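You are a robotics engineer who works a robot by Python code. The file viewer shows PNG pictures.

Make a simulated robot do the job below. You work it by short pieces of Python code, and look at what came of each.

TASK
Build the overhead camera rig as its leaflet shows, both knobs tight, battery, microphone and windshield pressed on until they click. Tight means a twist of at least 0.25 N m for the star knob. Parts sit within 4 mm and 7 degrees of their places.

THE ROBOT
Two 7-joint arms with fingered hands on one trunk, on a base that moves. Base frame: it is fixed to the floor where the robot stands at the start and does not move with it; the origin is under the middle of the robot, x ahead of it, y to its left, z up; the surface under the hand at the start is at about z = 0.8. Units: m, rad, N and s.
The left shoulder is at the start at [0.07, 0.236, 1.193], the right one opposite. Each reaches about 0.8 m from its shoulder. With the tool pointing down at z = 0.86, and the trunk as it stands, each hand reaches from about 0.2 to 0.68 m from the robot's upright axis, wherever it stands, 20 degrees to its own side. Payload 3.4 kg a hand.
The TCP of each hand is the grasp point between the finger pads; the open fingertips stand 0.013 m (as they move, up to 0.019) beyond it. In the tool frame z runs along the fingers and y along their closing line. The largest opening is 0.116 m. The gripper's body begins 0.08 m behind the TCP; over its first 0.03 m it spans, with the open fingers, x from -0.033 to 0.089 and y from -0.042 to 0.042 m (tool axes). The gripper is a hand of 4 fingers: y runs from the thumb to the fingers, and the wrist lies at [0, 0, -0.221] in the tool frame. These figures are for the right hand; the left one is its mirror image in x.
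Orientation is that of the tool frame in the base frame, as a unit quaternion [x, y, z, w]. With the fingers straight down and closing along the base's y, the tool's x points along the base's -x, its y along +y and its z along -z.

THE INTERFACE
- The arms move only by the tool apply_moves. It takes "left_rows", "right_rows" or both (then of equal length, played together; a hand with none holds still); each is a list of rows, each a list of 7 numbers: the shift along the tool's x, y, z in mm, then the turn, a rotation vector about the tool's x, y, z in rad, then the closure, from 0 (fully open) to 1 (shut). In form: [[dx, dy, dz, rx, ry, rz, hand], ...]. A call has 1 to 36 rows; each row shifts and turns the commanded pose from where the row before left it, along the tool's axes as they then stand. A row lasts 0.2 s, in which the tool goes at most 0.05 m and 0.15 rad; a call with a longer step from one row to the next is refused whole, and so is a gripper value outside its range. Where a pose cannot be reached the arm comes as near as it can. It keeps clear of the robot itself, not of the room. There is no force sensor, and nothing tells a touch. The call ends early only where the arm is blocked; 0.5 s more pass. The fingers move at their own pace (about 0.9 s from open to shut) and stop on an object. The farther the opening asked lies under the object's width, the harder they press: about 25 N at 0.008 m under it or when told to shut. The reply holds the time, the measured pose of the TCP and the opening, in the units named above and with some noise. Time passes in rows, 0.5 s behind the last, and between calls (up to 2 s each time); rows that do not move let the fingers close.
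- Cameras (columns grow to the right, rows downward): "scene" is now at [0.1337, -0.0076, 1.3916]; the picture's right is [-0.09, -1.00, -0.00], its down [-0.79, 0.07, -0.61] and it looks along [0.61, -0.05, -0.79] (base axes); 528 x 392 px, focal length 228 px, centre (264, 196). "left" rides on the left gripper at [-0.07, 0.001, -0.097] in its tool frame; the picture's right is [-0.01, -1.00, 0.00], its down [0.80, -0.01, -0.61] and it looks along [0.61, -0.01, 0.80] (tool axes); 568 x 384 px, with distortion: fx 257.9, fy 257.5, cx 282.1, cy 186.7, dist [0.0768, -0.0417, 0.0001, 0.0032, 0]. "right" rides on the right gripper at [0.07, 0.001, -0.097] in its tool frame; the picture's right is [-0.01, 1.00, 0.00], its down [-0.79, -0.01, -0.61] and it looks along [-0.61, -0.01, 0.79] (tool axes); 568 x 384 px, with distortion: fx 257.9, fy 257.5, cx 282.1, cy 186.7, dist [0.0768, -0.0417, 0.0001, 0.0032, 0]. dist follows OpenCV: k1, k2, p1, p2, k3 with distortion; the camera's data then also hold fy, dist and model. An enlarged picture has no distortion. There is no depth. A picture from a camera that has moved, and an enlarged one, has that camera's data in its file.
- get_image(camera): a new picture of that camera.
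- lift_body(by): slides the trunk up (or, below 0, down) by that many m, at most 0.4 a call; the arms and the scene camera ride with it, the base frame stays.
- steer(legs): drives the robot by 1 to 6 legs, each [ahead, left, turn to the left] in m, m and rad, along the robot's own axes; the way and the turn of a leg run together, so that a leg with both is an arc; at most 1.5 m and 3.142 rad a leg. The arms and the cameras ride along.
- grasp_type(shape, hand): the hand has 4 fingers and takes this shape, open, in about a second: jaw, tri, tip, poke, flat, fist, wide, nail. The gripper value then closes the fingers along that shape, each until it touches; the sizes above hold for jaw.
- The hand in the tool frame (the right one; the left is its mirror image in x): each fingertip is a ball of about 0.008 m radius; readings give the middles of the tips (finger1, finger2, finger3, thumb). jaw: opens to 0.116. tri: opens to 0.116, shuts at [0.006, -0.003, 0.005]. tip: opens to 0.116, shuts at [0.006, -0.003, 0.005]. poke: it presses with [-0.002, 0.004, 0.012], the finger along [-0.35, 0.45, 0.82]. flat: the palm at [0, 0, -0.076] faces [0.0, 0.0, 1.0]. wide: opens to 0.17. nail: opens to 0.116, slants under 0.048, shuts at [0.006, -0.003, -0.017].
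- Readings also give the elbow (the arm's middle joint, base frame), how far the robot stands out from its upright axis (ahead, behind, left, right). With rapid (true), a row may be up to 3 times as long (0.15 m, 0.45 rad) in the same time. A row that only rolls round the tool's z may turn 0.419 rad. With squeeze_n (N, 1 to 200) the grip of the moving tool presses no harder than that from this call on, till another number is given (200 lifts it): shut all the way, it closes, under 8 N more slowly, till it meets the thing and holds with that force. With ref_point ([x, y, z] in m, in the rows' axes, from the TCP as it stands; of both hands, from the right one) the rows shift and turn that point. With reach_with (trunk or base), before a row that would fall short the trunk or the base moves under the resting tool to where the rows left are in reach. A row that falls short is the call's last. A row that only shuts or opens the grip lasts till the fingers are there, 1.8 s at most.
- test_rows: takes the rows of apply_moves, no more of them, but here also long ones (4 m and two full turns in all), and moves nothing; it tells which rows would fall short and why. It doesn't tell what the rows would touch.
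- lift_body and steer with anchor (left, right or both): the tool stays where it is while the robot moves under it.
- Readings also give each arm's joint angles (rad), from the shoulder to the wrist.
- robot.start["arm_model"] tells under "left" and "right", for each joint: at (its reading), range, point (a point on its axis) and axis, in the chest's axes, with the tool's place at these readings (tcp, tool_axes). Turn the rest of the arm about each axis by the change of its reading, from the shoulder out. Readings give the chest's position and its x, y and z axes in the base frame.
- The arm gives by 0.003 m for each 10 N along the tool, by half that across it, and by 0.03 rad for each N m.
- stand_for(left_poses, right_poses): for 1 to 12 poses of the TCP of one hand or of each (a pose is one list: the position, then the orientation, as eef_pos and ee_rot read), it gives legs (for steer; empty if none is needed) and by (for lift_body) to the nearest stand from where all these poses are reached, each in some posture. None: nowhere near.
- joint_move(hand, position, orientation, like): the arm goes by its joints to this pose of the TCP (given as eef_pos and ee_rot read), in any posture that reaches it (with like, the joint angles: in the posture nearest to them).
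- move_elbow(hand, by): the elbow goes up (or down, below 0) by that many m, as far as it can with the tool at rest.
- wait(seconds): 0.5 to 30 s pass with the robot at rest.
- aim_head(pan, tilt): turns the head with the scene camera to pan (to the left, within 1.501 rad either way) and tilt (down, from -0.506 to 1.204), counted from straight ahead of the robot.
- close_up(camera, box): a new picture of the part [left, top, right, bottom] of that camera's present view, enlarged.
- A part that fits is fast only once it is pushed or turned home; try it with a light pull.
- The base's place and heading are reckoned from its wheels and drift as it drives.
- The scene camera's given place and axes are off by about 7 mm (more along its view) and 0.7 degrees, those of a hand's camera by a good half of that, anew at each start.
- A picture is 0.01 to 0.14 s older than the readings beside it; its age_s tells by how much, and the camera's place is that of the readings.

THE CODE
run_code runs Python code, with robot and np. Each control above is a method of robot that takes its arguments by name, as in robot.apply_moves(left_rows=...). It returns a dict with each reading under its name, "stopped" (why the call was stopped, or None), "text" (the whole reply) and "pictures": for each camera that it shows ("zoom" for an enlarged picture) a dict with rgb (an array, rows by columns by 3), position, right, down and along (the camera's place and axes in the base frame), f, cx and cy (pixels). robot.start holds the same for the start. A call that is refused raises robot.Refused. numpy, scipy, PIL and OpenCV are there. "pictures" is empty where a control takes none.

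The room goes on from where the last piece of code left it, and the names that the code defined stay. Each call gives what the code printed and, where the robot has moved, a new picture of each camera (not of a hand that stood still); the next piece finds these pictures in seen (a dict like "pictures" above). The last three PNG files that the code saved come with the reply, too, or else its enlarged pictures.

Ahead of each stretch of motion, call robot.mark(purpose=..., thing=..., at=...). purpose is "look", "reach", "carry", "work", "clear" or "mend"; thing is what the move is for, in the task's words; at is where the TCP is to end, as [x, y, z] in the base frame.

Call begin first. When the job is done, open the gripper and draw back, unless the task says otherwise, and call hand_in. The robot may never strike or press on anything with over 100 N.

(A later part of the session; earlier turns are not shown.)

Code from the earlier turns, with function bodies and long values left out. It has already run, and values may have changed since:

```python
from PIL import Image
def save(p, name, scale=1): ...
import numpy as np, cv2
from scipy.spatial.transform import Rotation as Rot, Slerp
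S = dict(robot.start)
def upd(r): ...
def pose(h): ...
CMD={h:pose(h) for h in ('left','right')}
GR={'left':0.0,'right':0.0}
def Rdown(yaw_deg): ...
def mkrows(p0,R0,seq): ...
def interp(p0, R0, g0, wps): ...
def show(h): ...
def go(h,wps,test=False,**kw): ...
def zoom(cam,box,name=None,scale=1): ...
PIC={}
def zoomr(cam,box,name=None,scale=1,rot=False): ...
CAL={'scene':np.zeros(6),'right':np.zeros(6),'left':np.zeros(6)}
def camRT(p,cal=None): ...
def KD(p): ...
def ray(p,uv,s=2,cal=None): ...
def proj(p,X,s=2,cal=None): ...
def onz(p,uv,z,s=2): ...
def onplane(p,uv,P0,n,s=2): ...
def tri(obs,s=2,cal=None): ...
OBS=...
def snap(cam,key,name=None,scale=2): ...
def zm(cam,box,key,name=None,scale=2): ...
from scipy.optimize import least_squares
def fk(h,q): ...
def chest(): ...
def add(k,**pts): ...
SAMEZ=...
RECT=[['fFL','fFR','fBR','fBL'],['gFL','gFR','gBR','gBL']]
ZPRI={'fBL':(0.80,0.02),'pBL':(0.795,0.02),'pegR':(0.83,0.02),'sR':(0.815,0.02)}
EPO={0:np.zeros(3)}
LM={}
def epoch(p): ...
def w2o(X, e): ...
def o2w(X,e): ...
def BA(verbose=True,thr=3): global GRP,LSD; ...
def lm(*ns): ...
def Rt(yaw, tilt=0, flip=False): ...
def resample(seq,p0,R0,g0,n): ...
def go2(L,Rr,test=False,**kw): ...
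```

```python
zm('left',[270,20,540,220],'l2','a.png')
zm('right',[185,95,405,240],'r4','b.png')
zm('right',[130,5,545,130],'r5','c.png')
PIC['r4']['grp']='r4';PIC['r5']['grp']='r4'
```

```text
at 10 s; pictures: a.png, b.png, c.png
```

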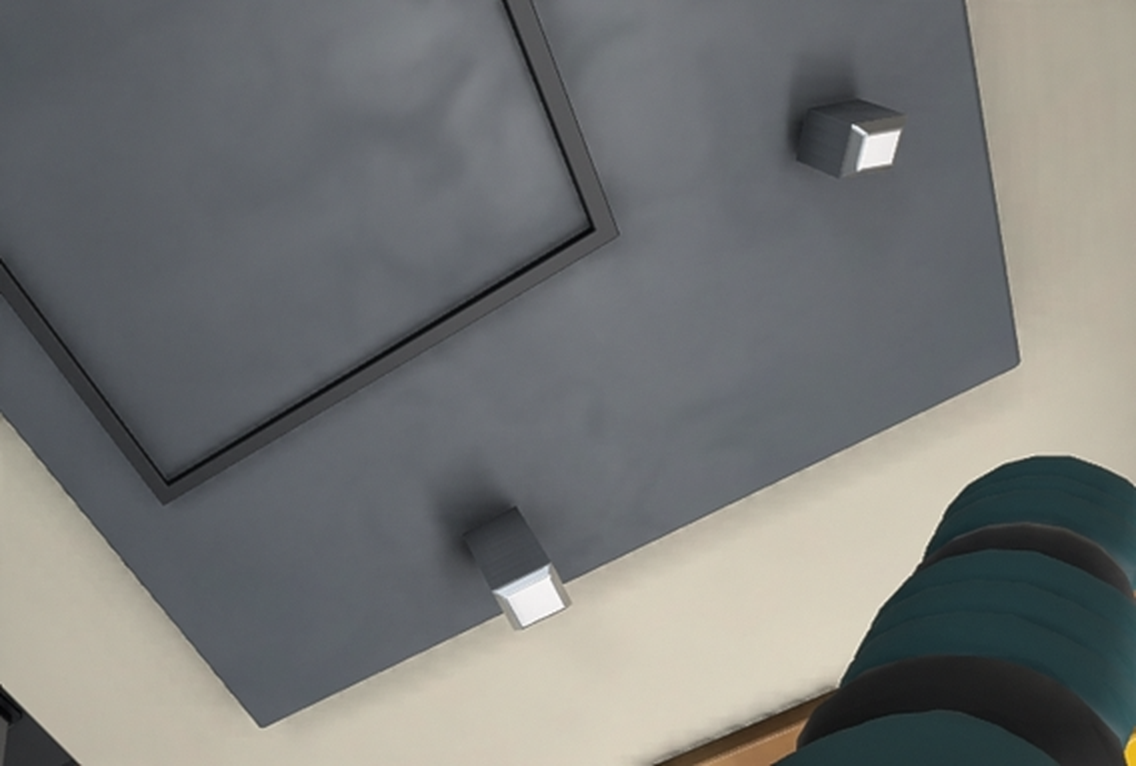

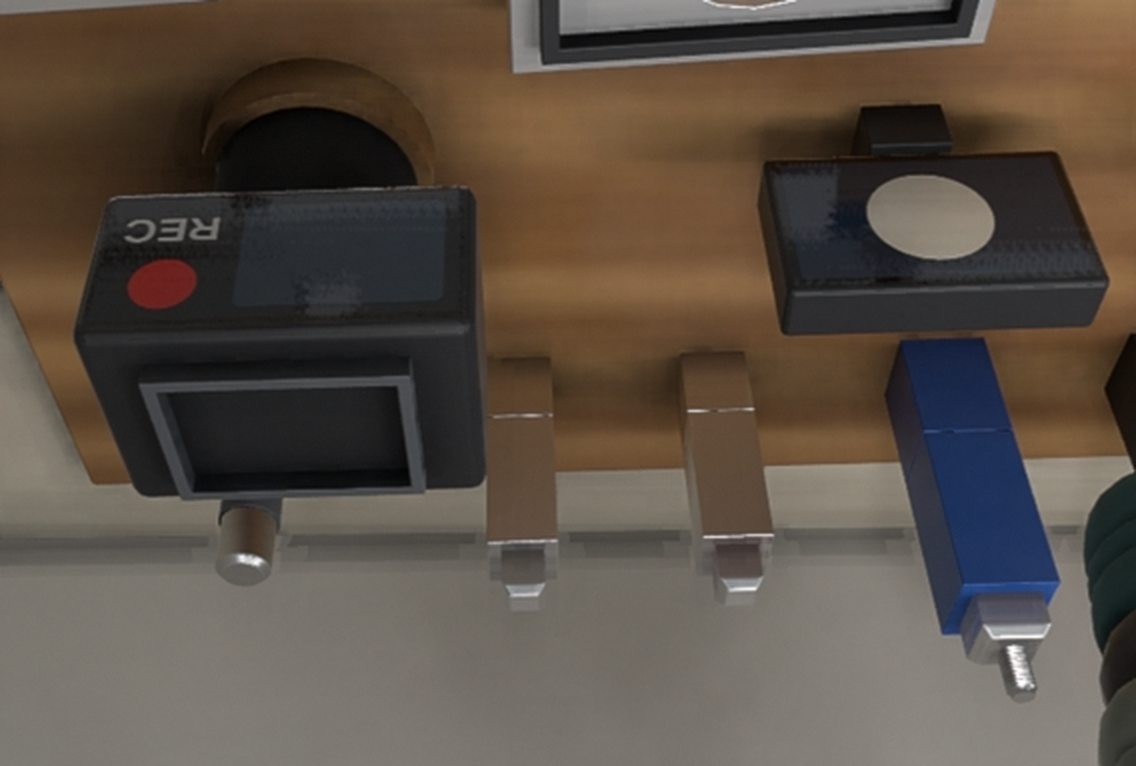

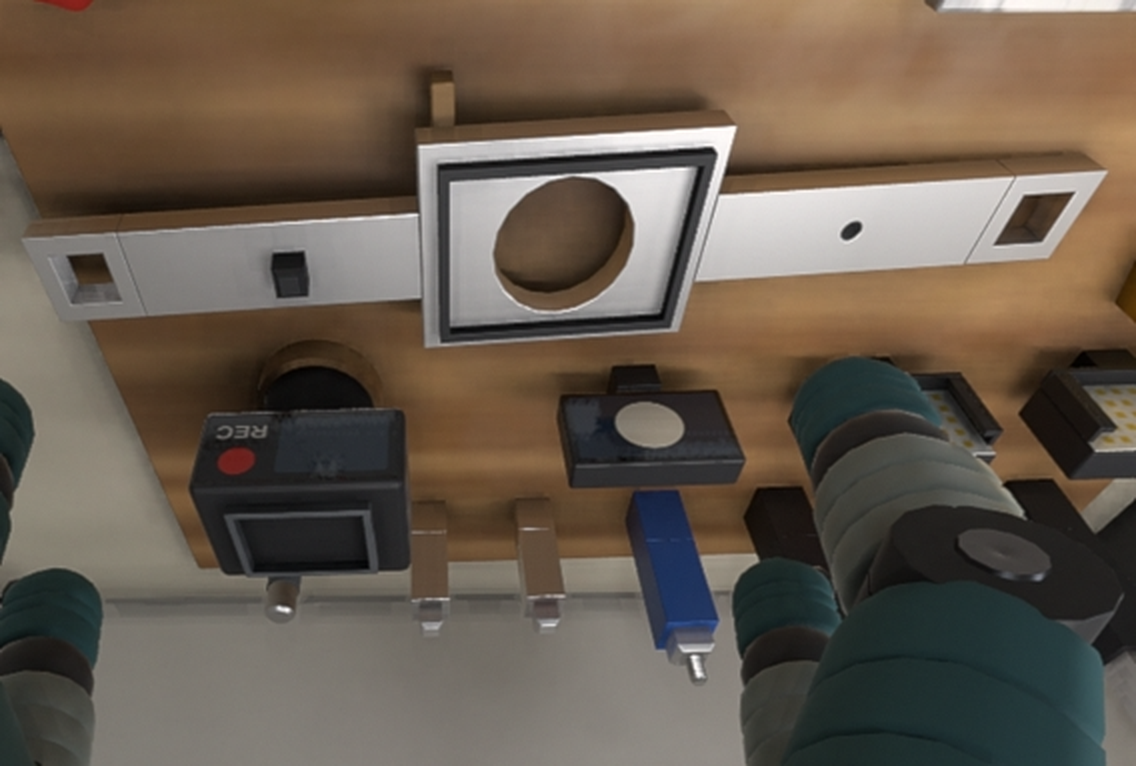

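```python
add('l2',fBR=(620,234),fFR=(165,504),pBR=(1021,363),pFR=(262,728),pegR=(533,602),sR=(878,149))
add('r4',standA_tl=(772,536),standA_tr=(703,538),standB_tl=(557,540),standB_tr=(488,542),standB_bl=(550,358),blueB_tl=(1059,582),blueB_tr=(963,586),blueB_bl=(983,338),blueB_br=(902,340),mon_foot_l=(940,104),mon_foot_r=(862,106),mon_tl=(1108,282),mon_tr=(786,291),bayFL=(412,375),bayFR=(139,384),bayBL=(425,492),bayBR=(181,499),mic=(245,567))
add('r5',michole=(851,230),bLF=(1107,171),bLB=(1050,258),bRF=(22,238),bRB=(61,320),cFL=(736,126),cFR=(418,144),cBL=(679,331),cBR=(426,347))
add('t1',blueB_bl=(829,456),blueB_br=(909,451))
add('t3',bLF=(426,224),bLB=(414,153),cFL=(845,213),cBL=(791,48))
add('s2s',bLF=(535,71),cFL=(986,130))
add('r2',cFR=(529,37),cFL=(920,36),cBL=(911,243),cBR=(561,247),bayFL=(443,482),bayBL=(463,568),mic=(341,616))
SAMEZ[-1]+=['blueB_bl','blueB_br']
SAMEZ+=[['michole','bLF','bLB','bRF','bRB','cFL','cFR','cBL','cBR'],['bayFL','bayFR','bayBL','bayBR']]
RECT+=[['cFL','cFR','cBR','cBL'],['bLF','bRF','bRB','bLB']]
ZPRI.clear()
BA(); lm('gFL','gFR','gBL','gBR','fFL','fFR','fBR','fBL','pegR','sR','tFL','pBR','standA_tl','standB_tl','bayBL','mic')
G=np.mean([LM[n] for n in ('gFL','gFR','gBL','gBR')],0); d=LM['gBL']+LM['gBR']-LM['gFL']-LM['gFR']; gy=np.degrees(np.arctan2(d[1],d[0])); print(G,gy)
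r=go('left',[dict(p=[G[0],G[1]+0.02,0.925],R=Rt(90+gy))])
zm('left',[0,0,568,384],'l3','a.png')
```

```text
scene [ 4.2 -1.8  8.6] [0.23 0.42 0.04] sd [1.7 1.5 1.2] [0.12 0.12 0.09]
right [-3.2  0.8  8. ] [-0.02  0.36  0.46] sd [1.9 1.4 1.9] [0.14 0.14 0.11]
left [-1.1  0.1 -4.9] [-0.25 -0.   -0.49] sd [1.5 1.8 1.7] [0.25 0.17 0.17]
rms 1.37 n 262
  big bp1 pegR [-0.2  3.5]
  big l0 pFR [3. 1.]
  big r2 cFR [ 0.3 -6. ]
  big r2 cBR [ 3.8 -4.5]
  big r5 bLF [ 7.1 -0.6]
  big r5 bLB [4.4 1.2]
  big r5 cFL [-2.7  4.2]
  big r5 cFR [-2.3  3.1]
  big t3 bLB [ 0.2 -3. ]
  big t3 cBL [-6.3  1.2]
gFL [0.434  0.0276 0.8278] [1.4 1.3 2.6]
gFR [ 0.419  -0.1717  0.8278] [1.5 1.6 2.6]
gBL [0.5632 0.0179 0.8278] [1.8 1.4 2.6]
gBR [ 0.5482 -0.1813  0.8278] [1.8 1.7 2.6]
fFL [0.4407 0.4966 0.8193] [1.4 1.5 2.2]
fFR [0.4262 0.2842 0.8193] [1.3 1.1 2.2]
fBR [0.5673 0.2746 0.8193] [1.6 1.2 2.2]
fBL [0.5817 0.487  0.8194] [1.8 1.5 2.2]
pegR [0.5015 0.2045 0.8502] [1.5 1.2 2.2]
sR [0.6173 0.2653 0.8379] [1.8 1.3 2.2]
tFL [0.3904 0.057  0.8059] [1.3 1.3 2.7]
pBR [0.6438 0.1655 0.8141] [1.9 1.4 2.3]
standA_tl [ 0.7815 -0.2815  0.8735] [2.8 2.1 2.6]
standB_tl [ 0.7775 -0.3421  0.8735] [2.9 2.2 2.6]
bayBL [ 0.719  -0.3722  0.8987] [3.4 2.3 2.9]
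mic [ 0.7864 -0.4342  0.8706] [6.1 3.3 4.3]
[ 0.4911 -0.0769  0.8278] -4.279843960671248
left pos [ 0.49   -0.0568  0.9259] err mm [-1.1  0.1  0.9] rot err deg [-0.08  0.08  0.15] w 0.1698 q [1.407, 0.016, -1.492, 1.185, -1.752, 1.576, 1.089]
at 13 s; pictures: scene, left, a.png
```

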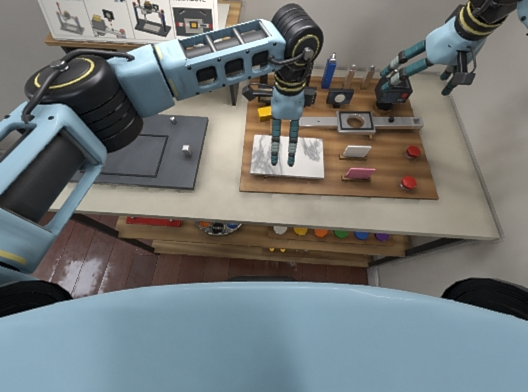

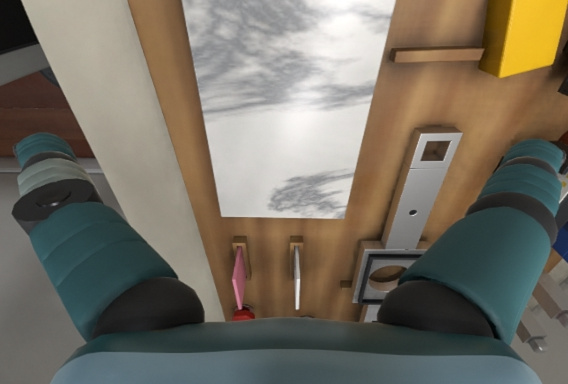

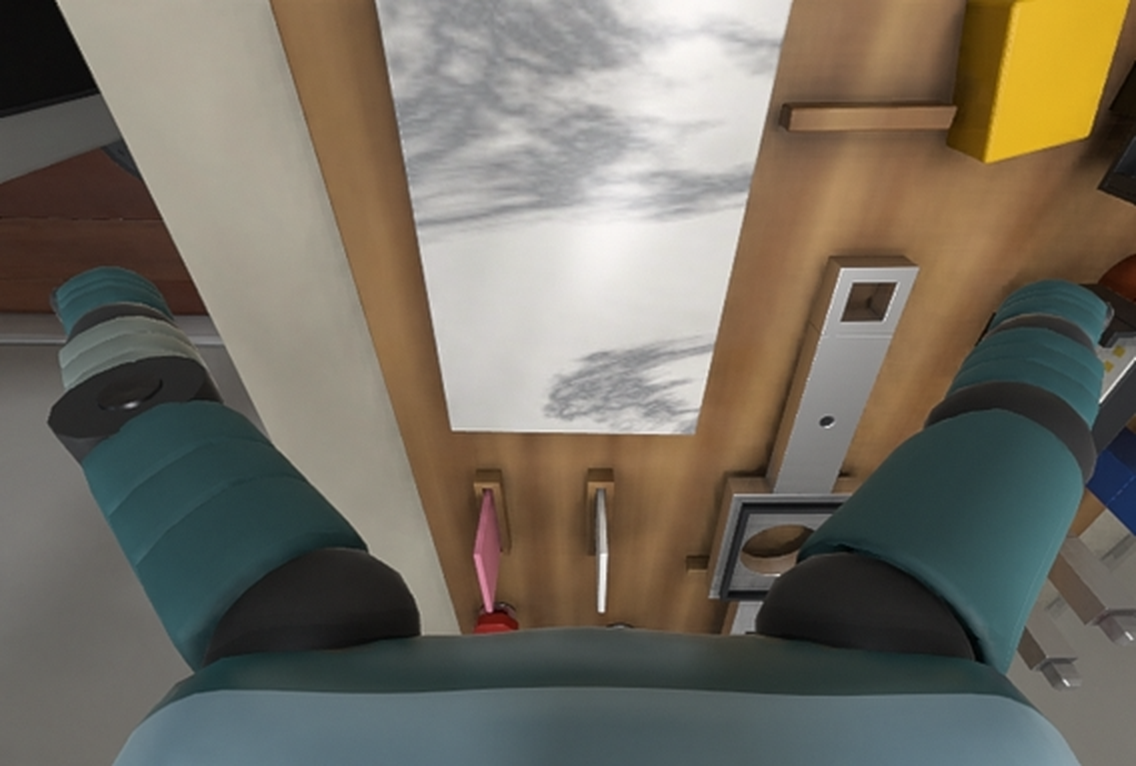

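```python
zm('left',[205,115,475,315],'l3a','a.png')
zm('left',[470,230,568,360],'l3b','b.png')
zm('scene',[236,120,336,194],'s3','c.png')
for k in ('l3','l3a','l3b'): PIC[k]['grp']='l3'
```

```text
at 13 s; pictures: a.png, b.png, c.png
```

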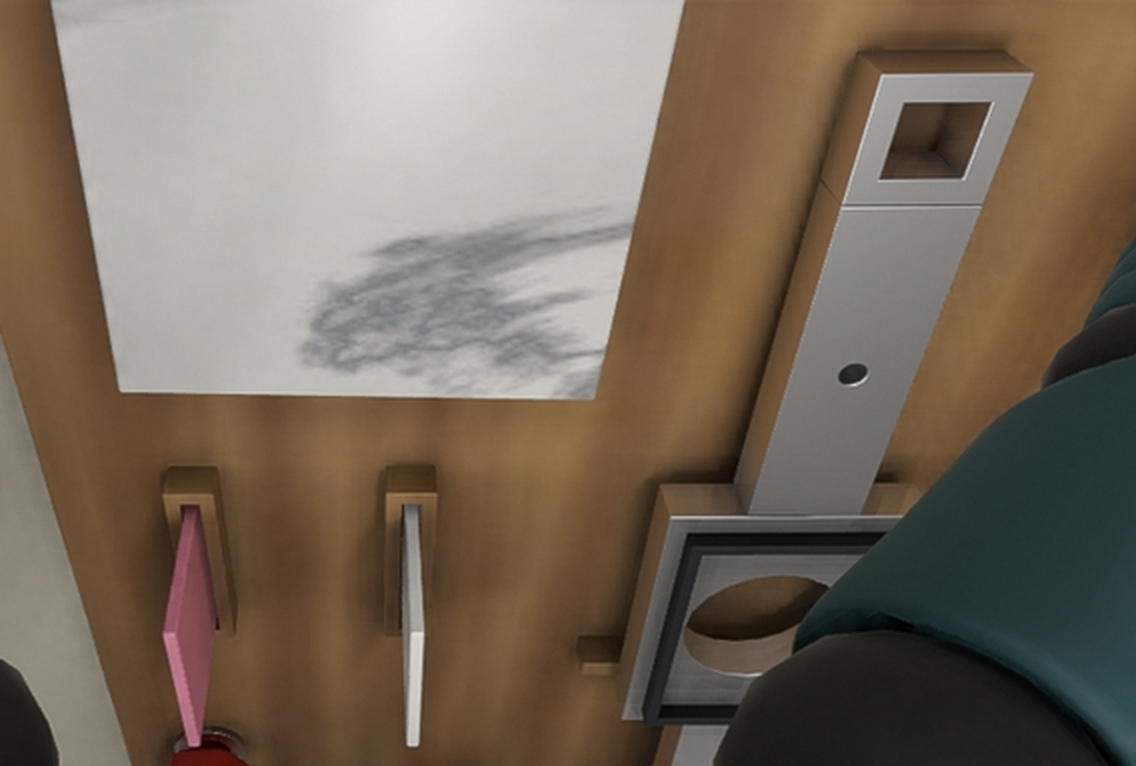

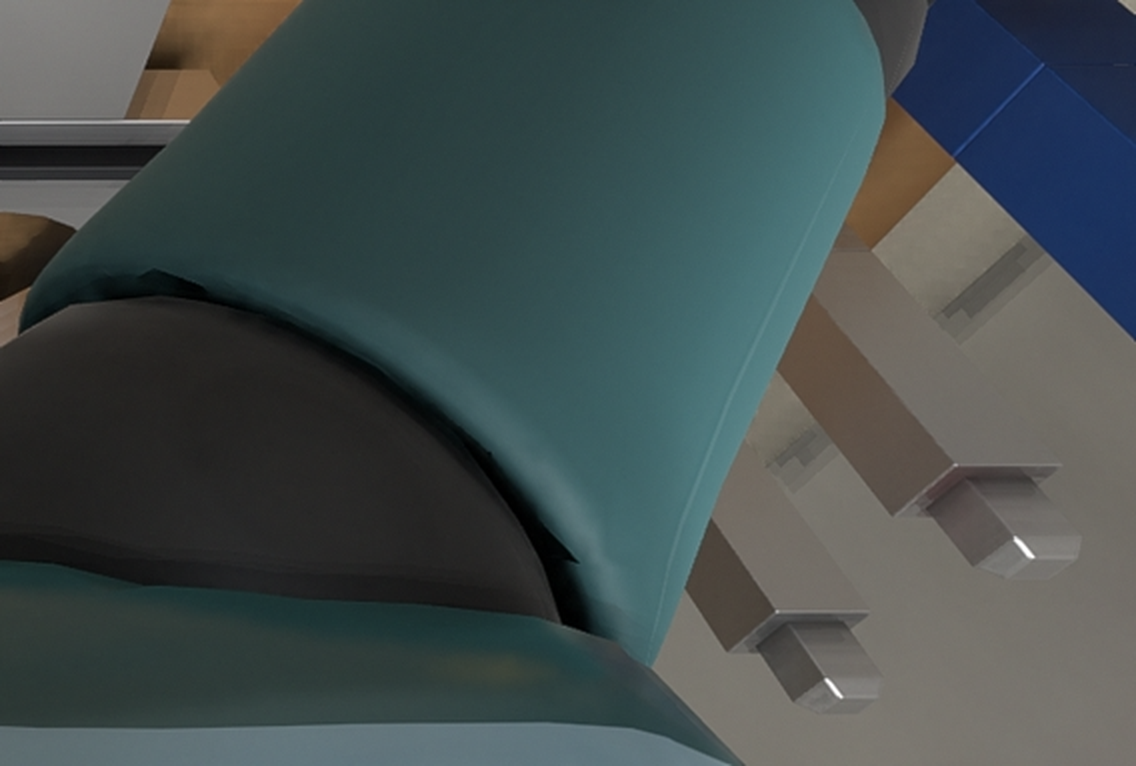

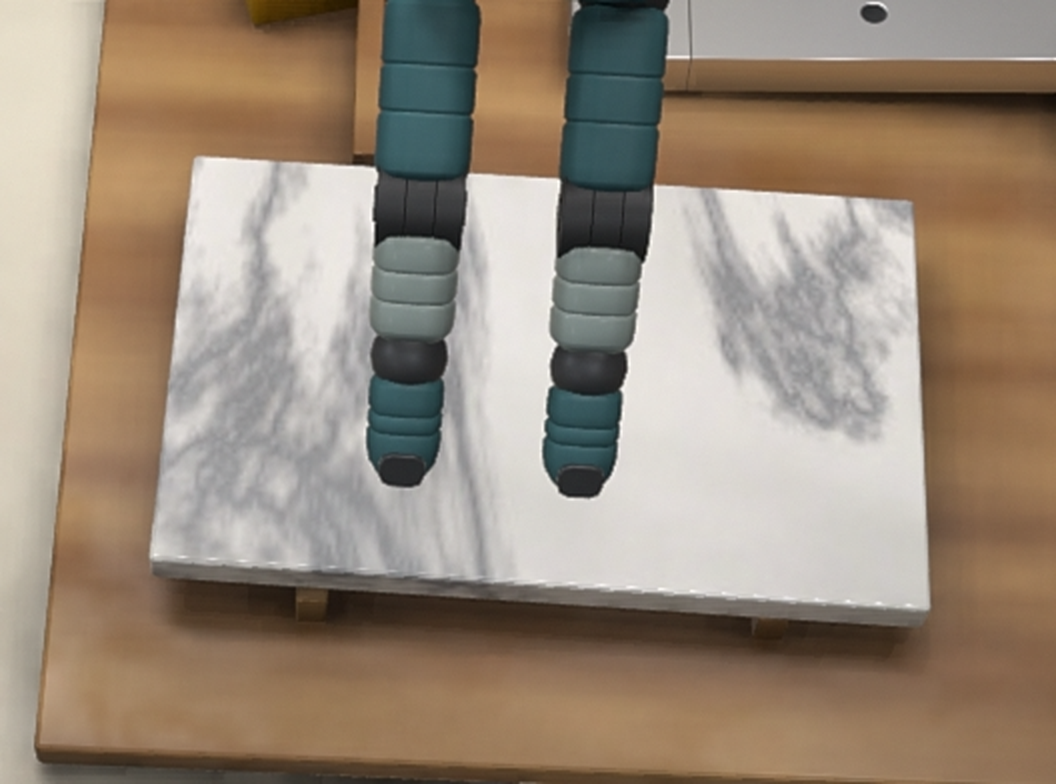

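```python
add('l3a',gFR=(120,391),gBR=(595,399),bLF=(881,73),bLB=(1033,72),michole=(853,374),cFL=(671,517),cFR=(622,719),white_tl=(411,632))
add('l3b',standA_tl=(956,465),standA_tr=(893,517),standB_tl=(779,611),standB_tr=(729,652))
add('s3',gBL=(195,156),gBR=(913,201),gFR=(930,609),gFL=(150,557),tFL=(35,746),michole=(874,12))
SAMEZ=[g for g in SAMEZ if 'michole' not in g]
RECT=[r for r in RECT if 'bLF' not in r]
BA(); lm('gFL','gFR','gBL','gBR','fFL','fFR','fBR','fBL','pegR','sR','tFL','pBR','standA_tl','standA_tr','standB_tl','standB_tr','bayBL','mic','bLF','michole','cFL','cFR','bRF')
def below(p,uv,P):  # point on the vertical line through P that the pixel looks at
    c,d=ray(p,uv); t=((np.array(P)-c)[:2]@d[:2])/(d[:2]@d[:2]); return c+d*t
print(below(PIC['s3'],(153,577),LM['gFL']),below(PIC['s3'],(924,626),LM['gFR']))
zf=LM['fBR'][2]
print('inner',onz(PIC['l2'],(594,228),zf),onz(PIC['l2'],(167,482),zf), onz(PIC['s2p'],(205,249),zf),onz(PIC['s2p'],(79,528),zf))
```

```text
scene [ 2.3 -2.2  7.4] [0.28 0.63 0.02] sd [1.3 1.4 1.1] [0.11 0.1  0.07]
right [-0.4  2.5  5.1] [-0.01 -0.07  0.32] sd [1.2 1.3 1.3] [0.12 0.13 0.1 ]
left [-1.   1.4 -5.7] [-0.13  0.01 -0.4 ] sd [0.9 1.2 1.5] [0.15 0.12 0.11]
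rms 0.92 n 298
  big t2 standA_tl [3.6 2.5]
  big t2 mon_tr [ 0.3 -3.1]
gFL [0.4338 0.027  0.8303] [0.7 0.7 1.9]
gFR [ 0.4186 -0.172   0.8302] [0.7 0.9 1.9]
gBL [0.5628 0.0172 0.8302] [0.8 0.7 1.9]
gBR [ 0.5477 -0.1818  0.8303] [0.8 0.9 1.9]
fFL [0.4411 0.4954 0.8202] [0.9 1.1 1.7]
fFR [0.4265 0.2836 0.8202] [0.7 0.7 1.7]
fBR [0.5676 0.2738 0.8202] [0.8 0.7 1.7]
fBL [0.5822 0.4857 0.8202] [0.9 1.1 1.7]
pegR [0.5016 0.204  0.8513] [0.8 0.8 1.7]
sR [0.6177 0.2645 0.8389] [0.9 0.8 1.7]
tFL [0.3903 0.0564 0.8089] [0.8 0.7 2.1]
pBR [0.6441 0.1645 0.8152] [0.9 0.8 1.8]
standA_tl [ 0.7766 -0.2819  0.8789] [1.6 1.3 2. ]
standA_tr [ 0.7755 -0.3015  0.8789] [1.5 1.3 2. ]
standB_tl [ 0.7738 -0.3418  0.8788] [1.6 1.4 2. ]
standB_tr [ 0.7728 -0.3614  0.8788] [1.6 1.5 2. ]
bayBL [ 0.7138 -0.3711  0.9052] [2.3 1.5 2.3]
mic [ 0.7786 -0.4321  0.8789] [5.  2.5 3.7]
bLF [ 0.6051 -0.0916  0.8226] [1.  0.8 2. ]
michole [ 0.6178 -0.1792  0.8272] [1. 1. 2.]
cFL [ 0.5757 -0.2333  0.83  ] [0.9 1.  2. ]
cFR [ 0.5704 -0.3408  0.8354] [1.  1.3 2.1]
bRF [ 0.583 -0.481  0.85 ] [144.3 179.2 300. ]
[0.4338 0.0268 0.82  ] [ 0.4183 -0.1726  0.822 ]
inner [0.563  0.2793 0.8202] [0.4319 0.2893 0.8202] [0.5762 0.481  0.8202] [0.4447 0.4898 0.8202]
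at 13 s; pictures: none, as the robot has not moved
```

```python
def rebase(h): CMD[h]=pose(h)
def tips(h):
    p,R=pose(h); return (R@np.array(S[h+'_fingertips']).T).T+p
def rect(ns):
    FL,FR,BR,BL=[LM[n] for n in ns]; c=(FL+FR+BR+BL)/4
    a=(BL+BR-FL-FR)/2; b=(FL+BL-FR-BR)/2
    ya=np.arctan2(a[1],a[0]); yb=np.arctan2(-b[0],b[1]); la,lb=np.linalg.norm(a),np.linalg.norm(b)
    return c,np.degrees((ya*la**2+yb*lb**2)/(la**2+lb**2)),la,lb
G,gy,_,_=rect(['gFL','gFR','gBR','gBL']); F,fy,_,_=rect(['fFL','fFR','fBR','fBL']); print(G,gy,F,fy)
rebase('left')
r=go('left',[dict(p=[G[0],G[1],0.87],R=Rt(90+gy),g=0.15,n=2),dict(p=[G[0],G[1],0.84],n=2)])
print(S['left_fingertips']); print(tips('left'))
zm('left',[0,0,568,384],'l4','a.png')
```

```text
[ 0.4907 -0.0774  0.8302] -4.340111986290456 [0.5043 0.3846 0.8202] -3.9549060390943453
left pos [ 0.4918 -0.0774  0.8386] err mm [ 1.1 -0.  -1.4] rot err deg [ 0.16 -0.01  0.04] w 0.1429 q [1.278, -0.112, -1.585, 0.963, -1.826, 1.422, 1.023]
[[-0.0186, 0.0795, -0.0041], [0.0191, 0.0804, -0.004], [0.0193, -0.0801, -0.0042], [-0.0191, -0.0791, -0.0044]]
[[ 0.4139 -0.0529  0.8428]
 [ 0.4102 -0.0904  0.8426]
 [ 0.5702 -0.1027  0.8427]
 [ 0.5721 -0.0643  0.843 ]]
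at 14 s; pictures: scene, left, a.png
```

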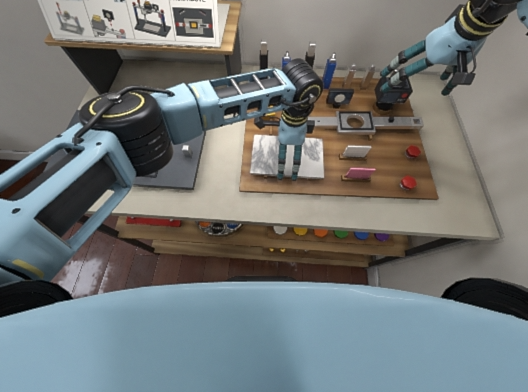

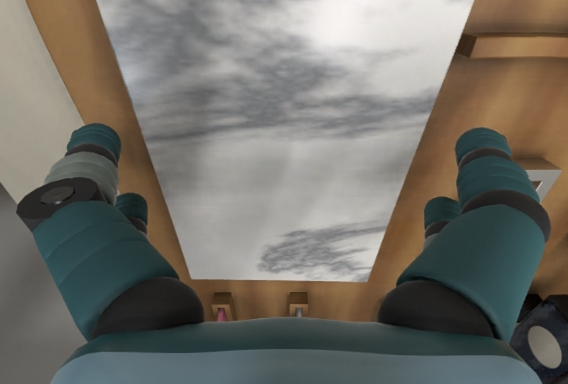

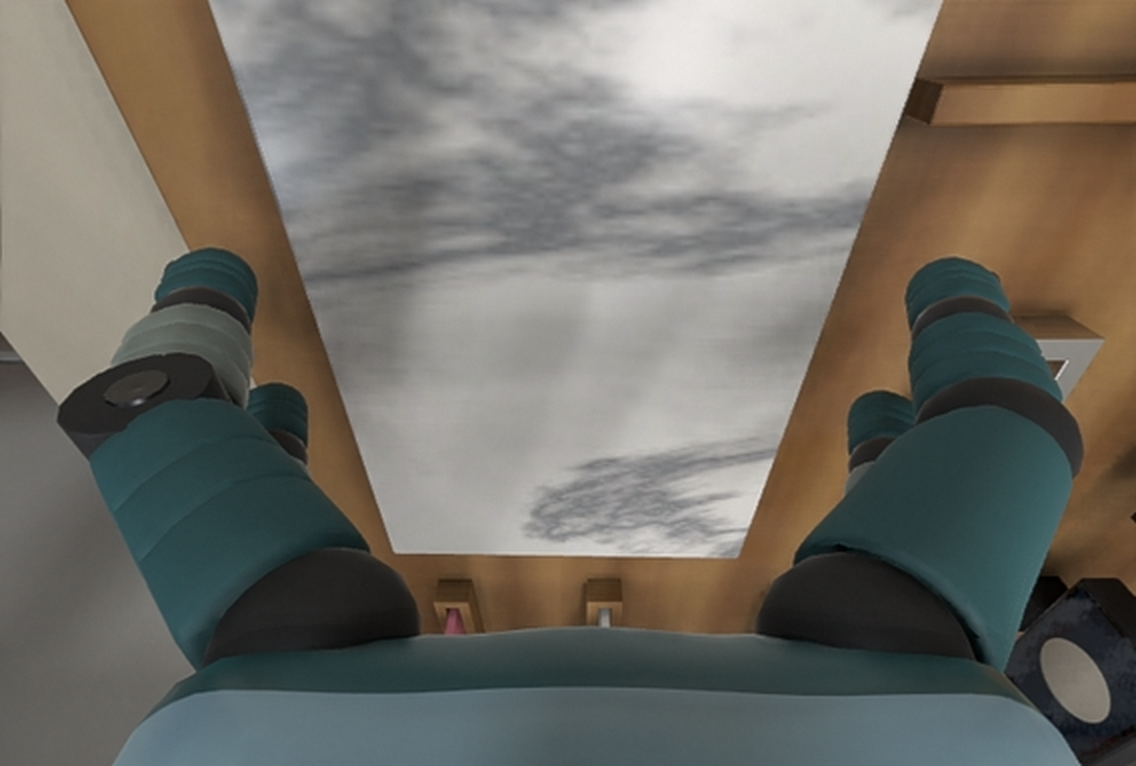

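```python
add('l4',gFR=(394,551),gBR=(737,557),bLB=(1104,339))
BA(); G,gy,a,b=rect(['gFL','gFR','gBR','gBL']); print(G,gy,a,b)
rebase('left')
r=go('left',[dict(p=[G[0],G[1],G[2]-0.0035],R=Rt(90+gy),n=2),dict(g=0.45,gnow=True,n=1)])
print(S['left_fingertips']); print(tips('left'))
zm('left',[0,0,568,384],'l5')
robot.mark(purpose='carry',thing='stage board',at=[F[0],F[1],0.83])
r=go('left',[dict(p=CMD['left'][0]+[0,0,0.02],n=2),dict(p=CMD['left'][0]+[0,0.03,0.06],n=2)])
zm('left',[0,0,568,384],'l6','a.png')
```

```text
scene [ 2.8 -1.7  7.4] [0.27 0.64 0.06] sd [1.3 1.3 1.1] [0.11 0.1  0.07]
right [-1.2  1.8  5.4] [-0.   -0.13  0.36] sd [1.2 1.3 1.3] [0.12 0.13 0.1 ]
left [-0.1  1.5 -5.7] [-0.12 -0.1  -0.43] sd [0.8 1.1 1.4] [0.15 0.12 0.1 ]
rms 0.9 n 304
  big l0 pFR [3.1 0.8]
  big t2 standA_tl [3.4 2.4]
  big t2 mon_tr [ 0.3 -3.1]
[ 0.4906 -0.078   0.8292] -4.403654033115473 0.12957406373899824 0.1997582163949361
left pos [ 0.4905 -0.0787  0.8291] err mm [-0.1 -0.7  3.4] rot err deg [ 0.16 -0.01  0.11] w 0.1295 q [1.26, -0.127, -1.595, 0.932, -1.833, 1.401, 1.011]
[[-0.0184, 0.0728, 0.0015], [0.0195, 0.0732, 0.0007], [0.0196, -0.0696, 0.0017], [-0.0187, -0.0685, 0.0018]]
[[ 0.4193 -0.0549  0.8277]
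 [ 0.416  -0.0927  0.8284]
 [ 0.5584 -0.1035  0.8273]
 [ 0.5602 -0.0652  0.8273]]
left pos [ 0.4906 -0.0478  0.8859] err mm [0.  0.2 0.2] rot err deg [ 0.16 -0.17  0.27] w 0.0928 q [1.353, 0.038, -1.541, 1.19, -1.785, 1.508, 1.082]
at 18 s; pictures: scene, left, a.png
```

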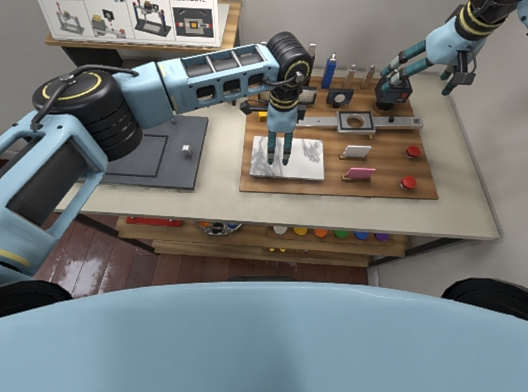

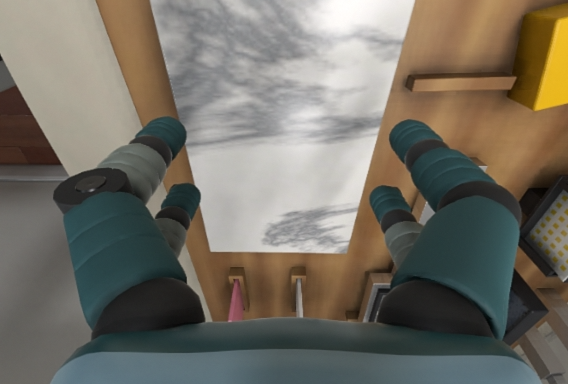

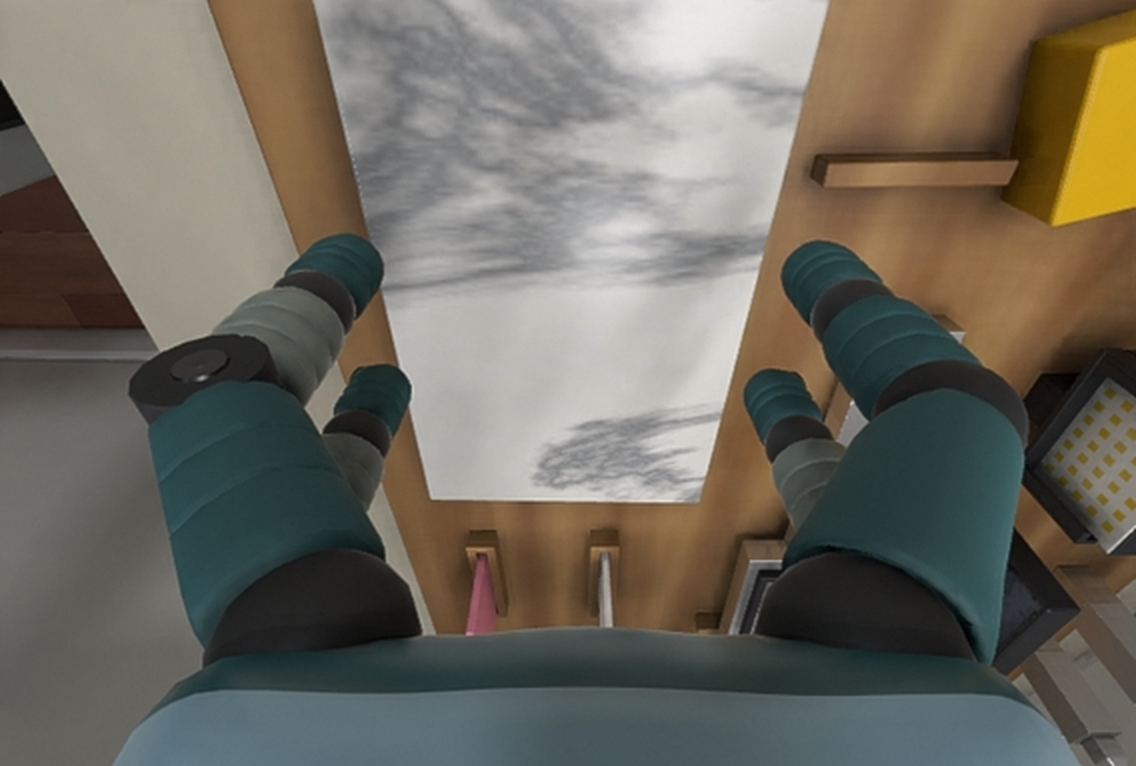

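```python
from PIL import ImageDraw
def overlay(k,name,segs=(),pts=(),circ=(),s=2,crop=None):
    p=PIC[k]; im=Image.fromarray(p['rgb']); im=im.resize((im.width*s,im.height*s),Image.LANCZOS); d=ImageDraw.Draw(im)
    for a,b in segs:
        uv=proj(p,[a,b],s); d.line([tuple(uv[0]-.5),tuple(uv[1]-.5)],fill=(0,255,0),width=1)
    for X in pts:
        u,v=proj(p,X,s)[0]-.5; d.line([(u-6,v),(u+6,v)],fill=(255,0,255)); d.line([(u,v-6),(u,v+6)],fill=(255,0,255))
    for X,r in circ:
        Rm,c=camRT(p); n=np.array(X)-c; L=np.linalg.norm(n); n/=L; a=np.cross(n,[0.3,0.5,0.8]); a/=np.linalg.norm(a); b=np.cross(n,a)
        rr=r*np.sqrt(1-(r/L)**2); cc=np.array(X)-n*r*r/L
        uv=proj(p,[cc+rr*(np.cos(t)*a+np.sin(t)*b) for t in np.linspace(0,2*np.pi,40)],s); d.line([tuple(x-.5) for x in uv],fill=(255,255,0))
    if crop: im=im.crop(crop)
    im.save(name)
def tipsS(St,h):
    R=Rot.from_quat(St[h+'_ee_rot']).as_matrix(); return (R@np.array(St[h+'_fingertips']).T).T+np.array(St[h+'_eef_pos'])
def loop(P): return [(P[i],P[(i+1)%len(P)]) for i in range(len(P))]
st=loop([LM[n] for n in ['gFL','gFR','gBR','gBL']])
for k,n in (('l5','a.png'),('l6','b.png'),('s3','c.png')):
    overlay(k,n,segs=st,circ=[(t,0.008) for t in tipsS(PIC[k]['S'],'left')])
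```

```text
at 18 s; pictures: a.png, b.png, c.png
```

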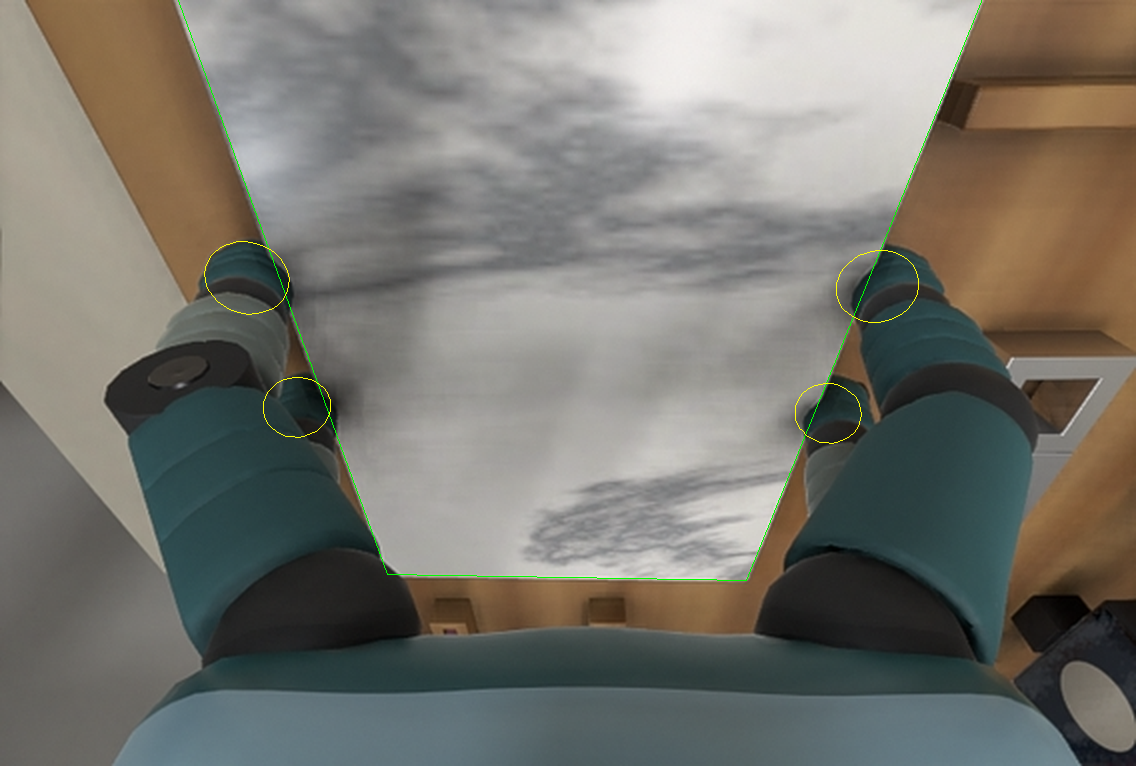

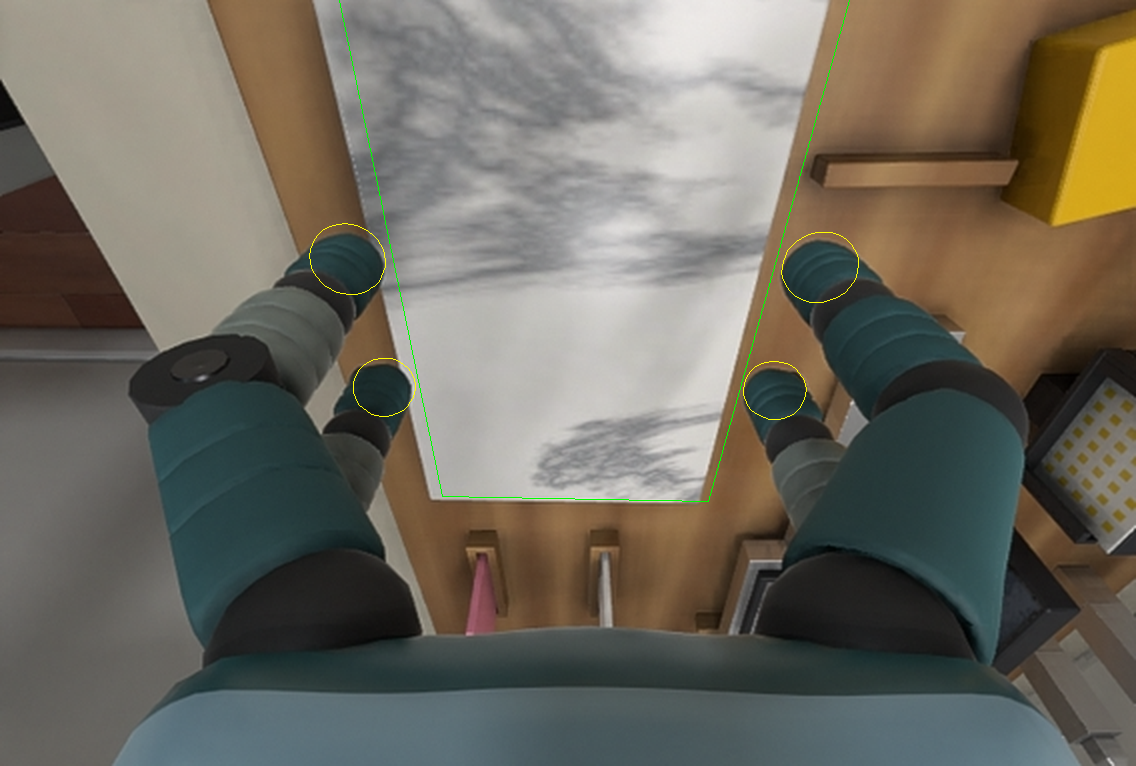

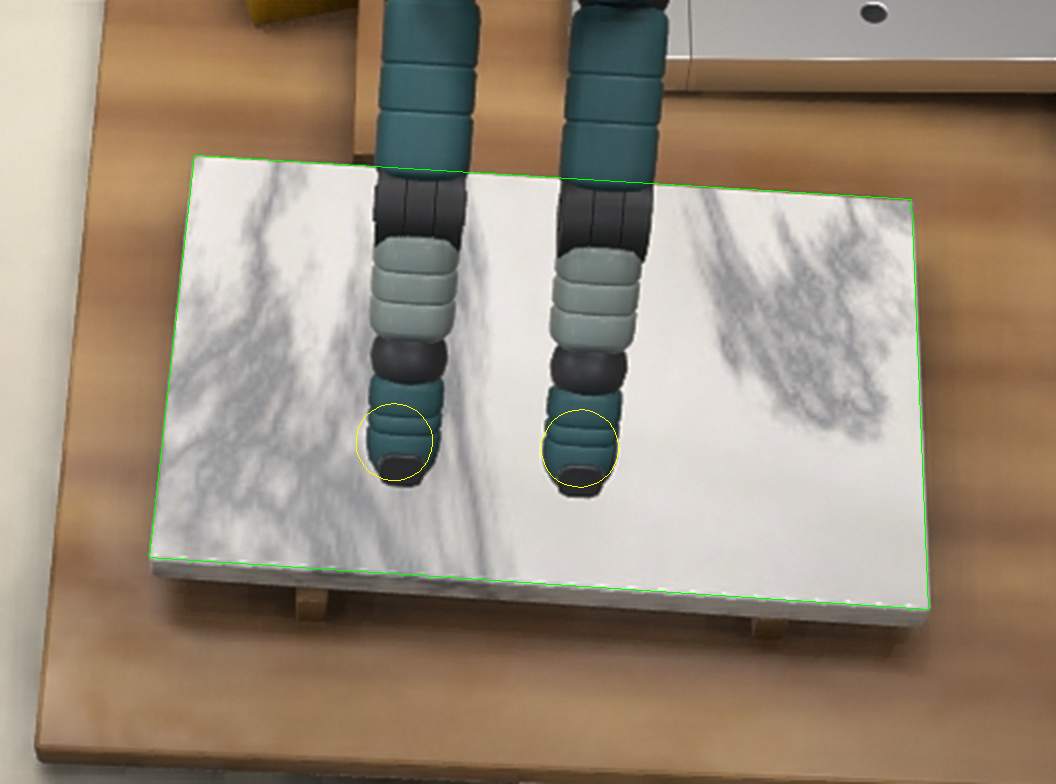

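```python
zm('scene',[240,122,336,193],'s4','a.png')
zm('left',[190,170,380,280],'l6a','b.png'); PIC['l6']['grp']=PIC['l6a']['grp']='l6'
```

```text
at 18 s; pictures: a.png, b.png
```

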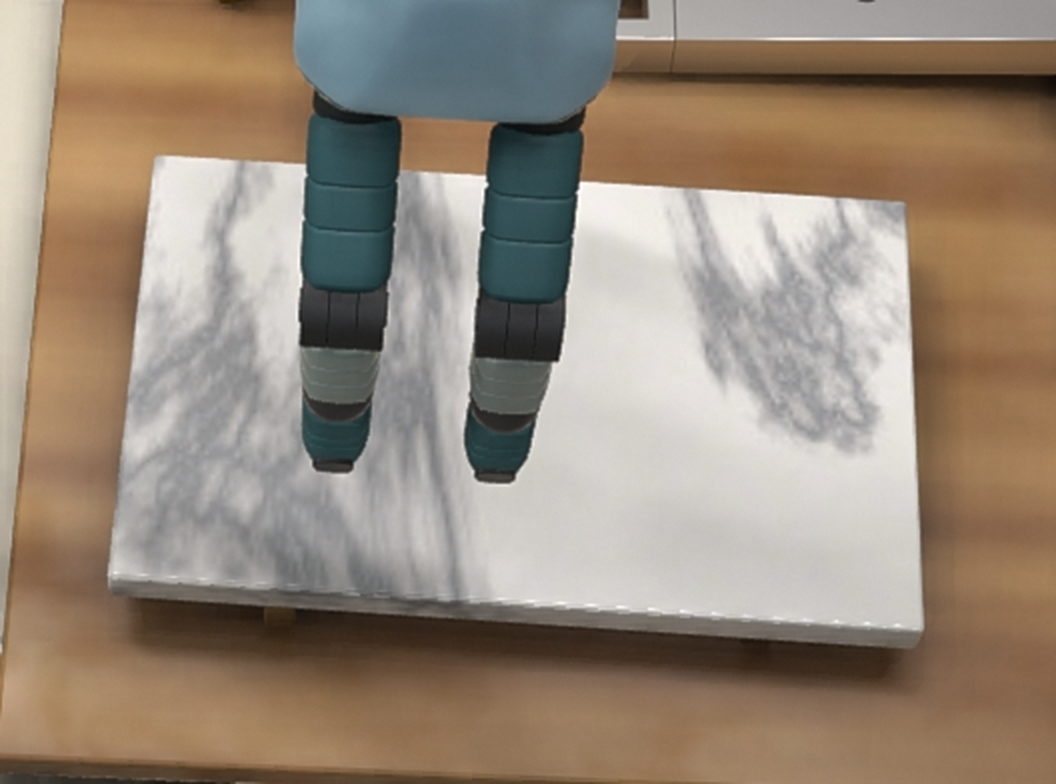

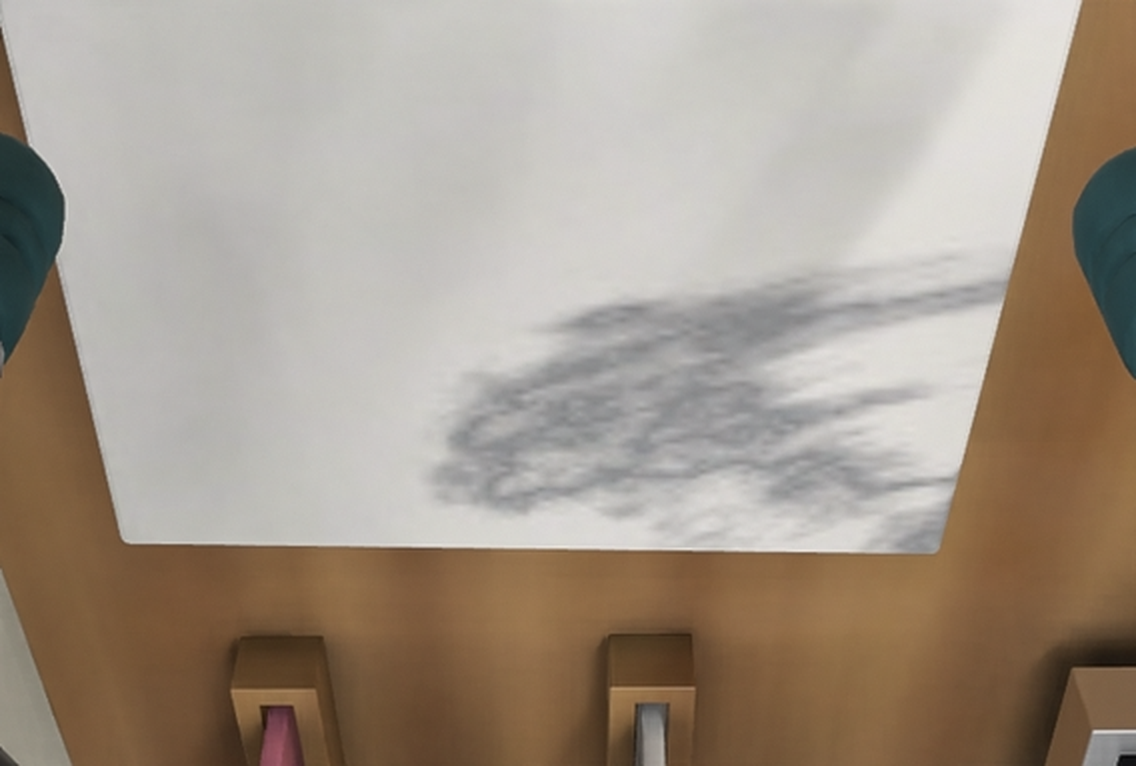

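```python
add('s4',hBL=(154,156),hBR=(906,203),hFR=(924,631),hFL=(108,575)); add('l6a',hFR=(122,544),hBR=(939,554),cFL=(1092,731))
SAMEZ[2]+=['hBL','hBR','hFR','hFL']; RECT.append(['hFL','hFR','hBR','hBL'])
BA(); G,gy,a,b=rect(['hFL','hFR','hBR','hBL']); print(G,gy,a,b)
print(below(PIC['s4'],(111,595),LM['hFL']),below(PIC['s4'],(919,649),LM['hFR']))
robot.mark(purpose='mend',thing='stage board',at=[G[0],G[1],0.8225])
rebase('left')
r=go('left',[dict(p=[G[0],G[1],0.85],R=Rt(90+gy),g=0.13,gnow=True,n=3),dict(p=[G[0],G[1],0.8225],n=2)])
rebase('left'); print(tips('left'))
r=go('left',[dict(p=[G[0],G[1],0.8225],R=Rt(90+gy)),dict(g=1.0,gnow=True)],squeeze_n=12)
print(S['left_fingertips']); print(tips('left'))
zm('left',[0,0,568,384],'l7')
overlay('l7','a.png',segs=loop([LM[n] for n in ['hFL','hFR','hBR','hBL']]),circ=[(t,0.008) for t in tips('left')])
zm('scene',[240,128,336,199],'s5','b.png')
```

```text
scene [ 2.7 -1.4  7.1] [0.29 0.67 0.07] sd [1.2 1.3 1. ] [0.11 0.1  0.07]
right [-1.3  1.7  4.8] [-0.   -0.13  0.37] sd [1.2 1.2 1.3] [0.12 0.13 0.09]
left [-0.5  1.8 -5.3] [-0.12 -0.01 -0.38] sd [0.8 1.1 1.4] [0.14 0.11 0.1 ]
rms 0.91 n 318
  big s2s cFL [3.  0.7]
  big t2 standA_tl [3.5 2.5]
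  big t2 mon_tr [ 0.3 -3.1]
[ 0.4855 -0.0777  0.8297] -4.428623886331649 0.1299324649015969 0.20039229005101888
[0.4285 0.0268 0.8201] [ 0.4124 -0.1734  0.8212]
left pos [ 0.4852 -0.0785  0.823 ] err mm [-0.3 -0.8  0.5] rot err deg [-0.32  0.17 -0.35] w 0.1472 q [1.25, -0.106, -1.606, 0.974, -1.836, 1.388, 1.026]
[[ 0.4049 -0.0521  0.8277]
 [ 0.4015 -0.0903  0.828 ]
 [ 0.5659 -0.1036  0.8283]
 [ 0.5692 -0.0668  0.8272]]
left pos [ 0.4849 -0.0772  0.8236] err mm [-0.6  0.5  1.1] rot err deg [0.41 0.23 0.13] w 0.1336 q [1.251, -0.113, -1.607, 0.965, -1.836, 1.396, 1.031]
[[-0.0192, 0.0741, 0.0009], [0.0197, 0.0741, -0.0002], [0.0187, -0.0716, 0.0013], [-0.0186, -0.0722, 0.0007]]
[[ 0.4124 -0.0525  0.8232]
 [ 0.4095 -0.0913  0.824 ]
 [ 0.5549 -0.1012  0.8218]
 [ 0.5583 -0.0641  0.8227]]
at 21 s; pictures: scene, left, a.png, b.png
```

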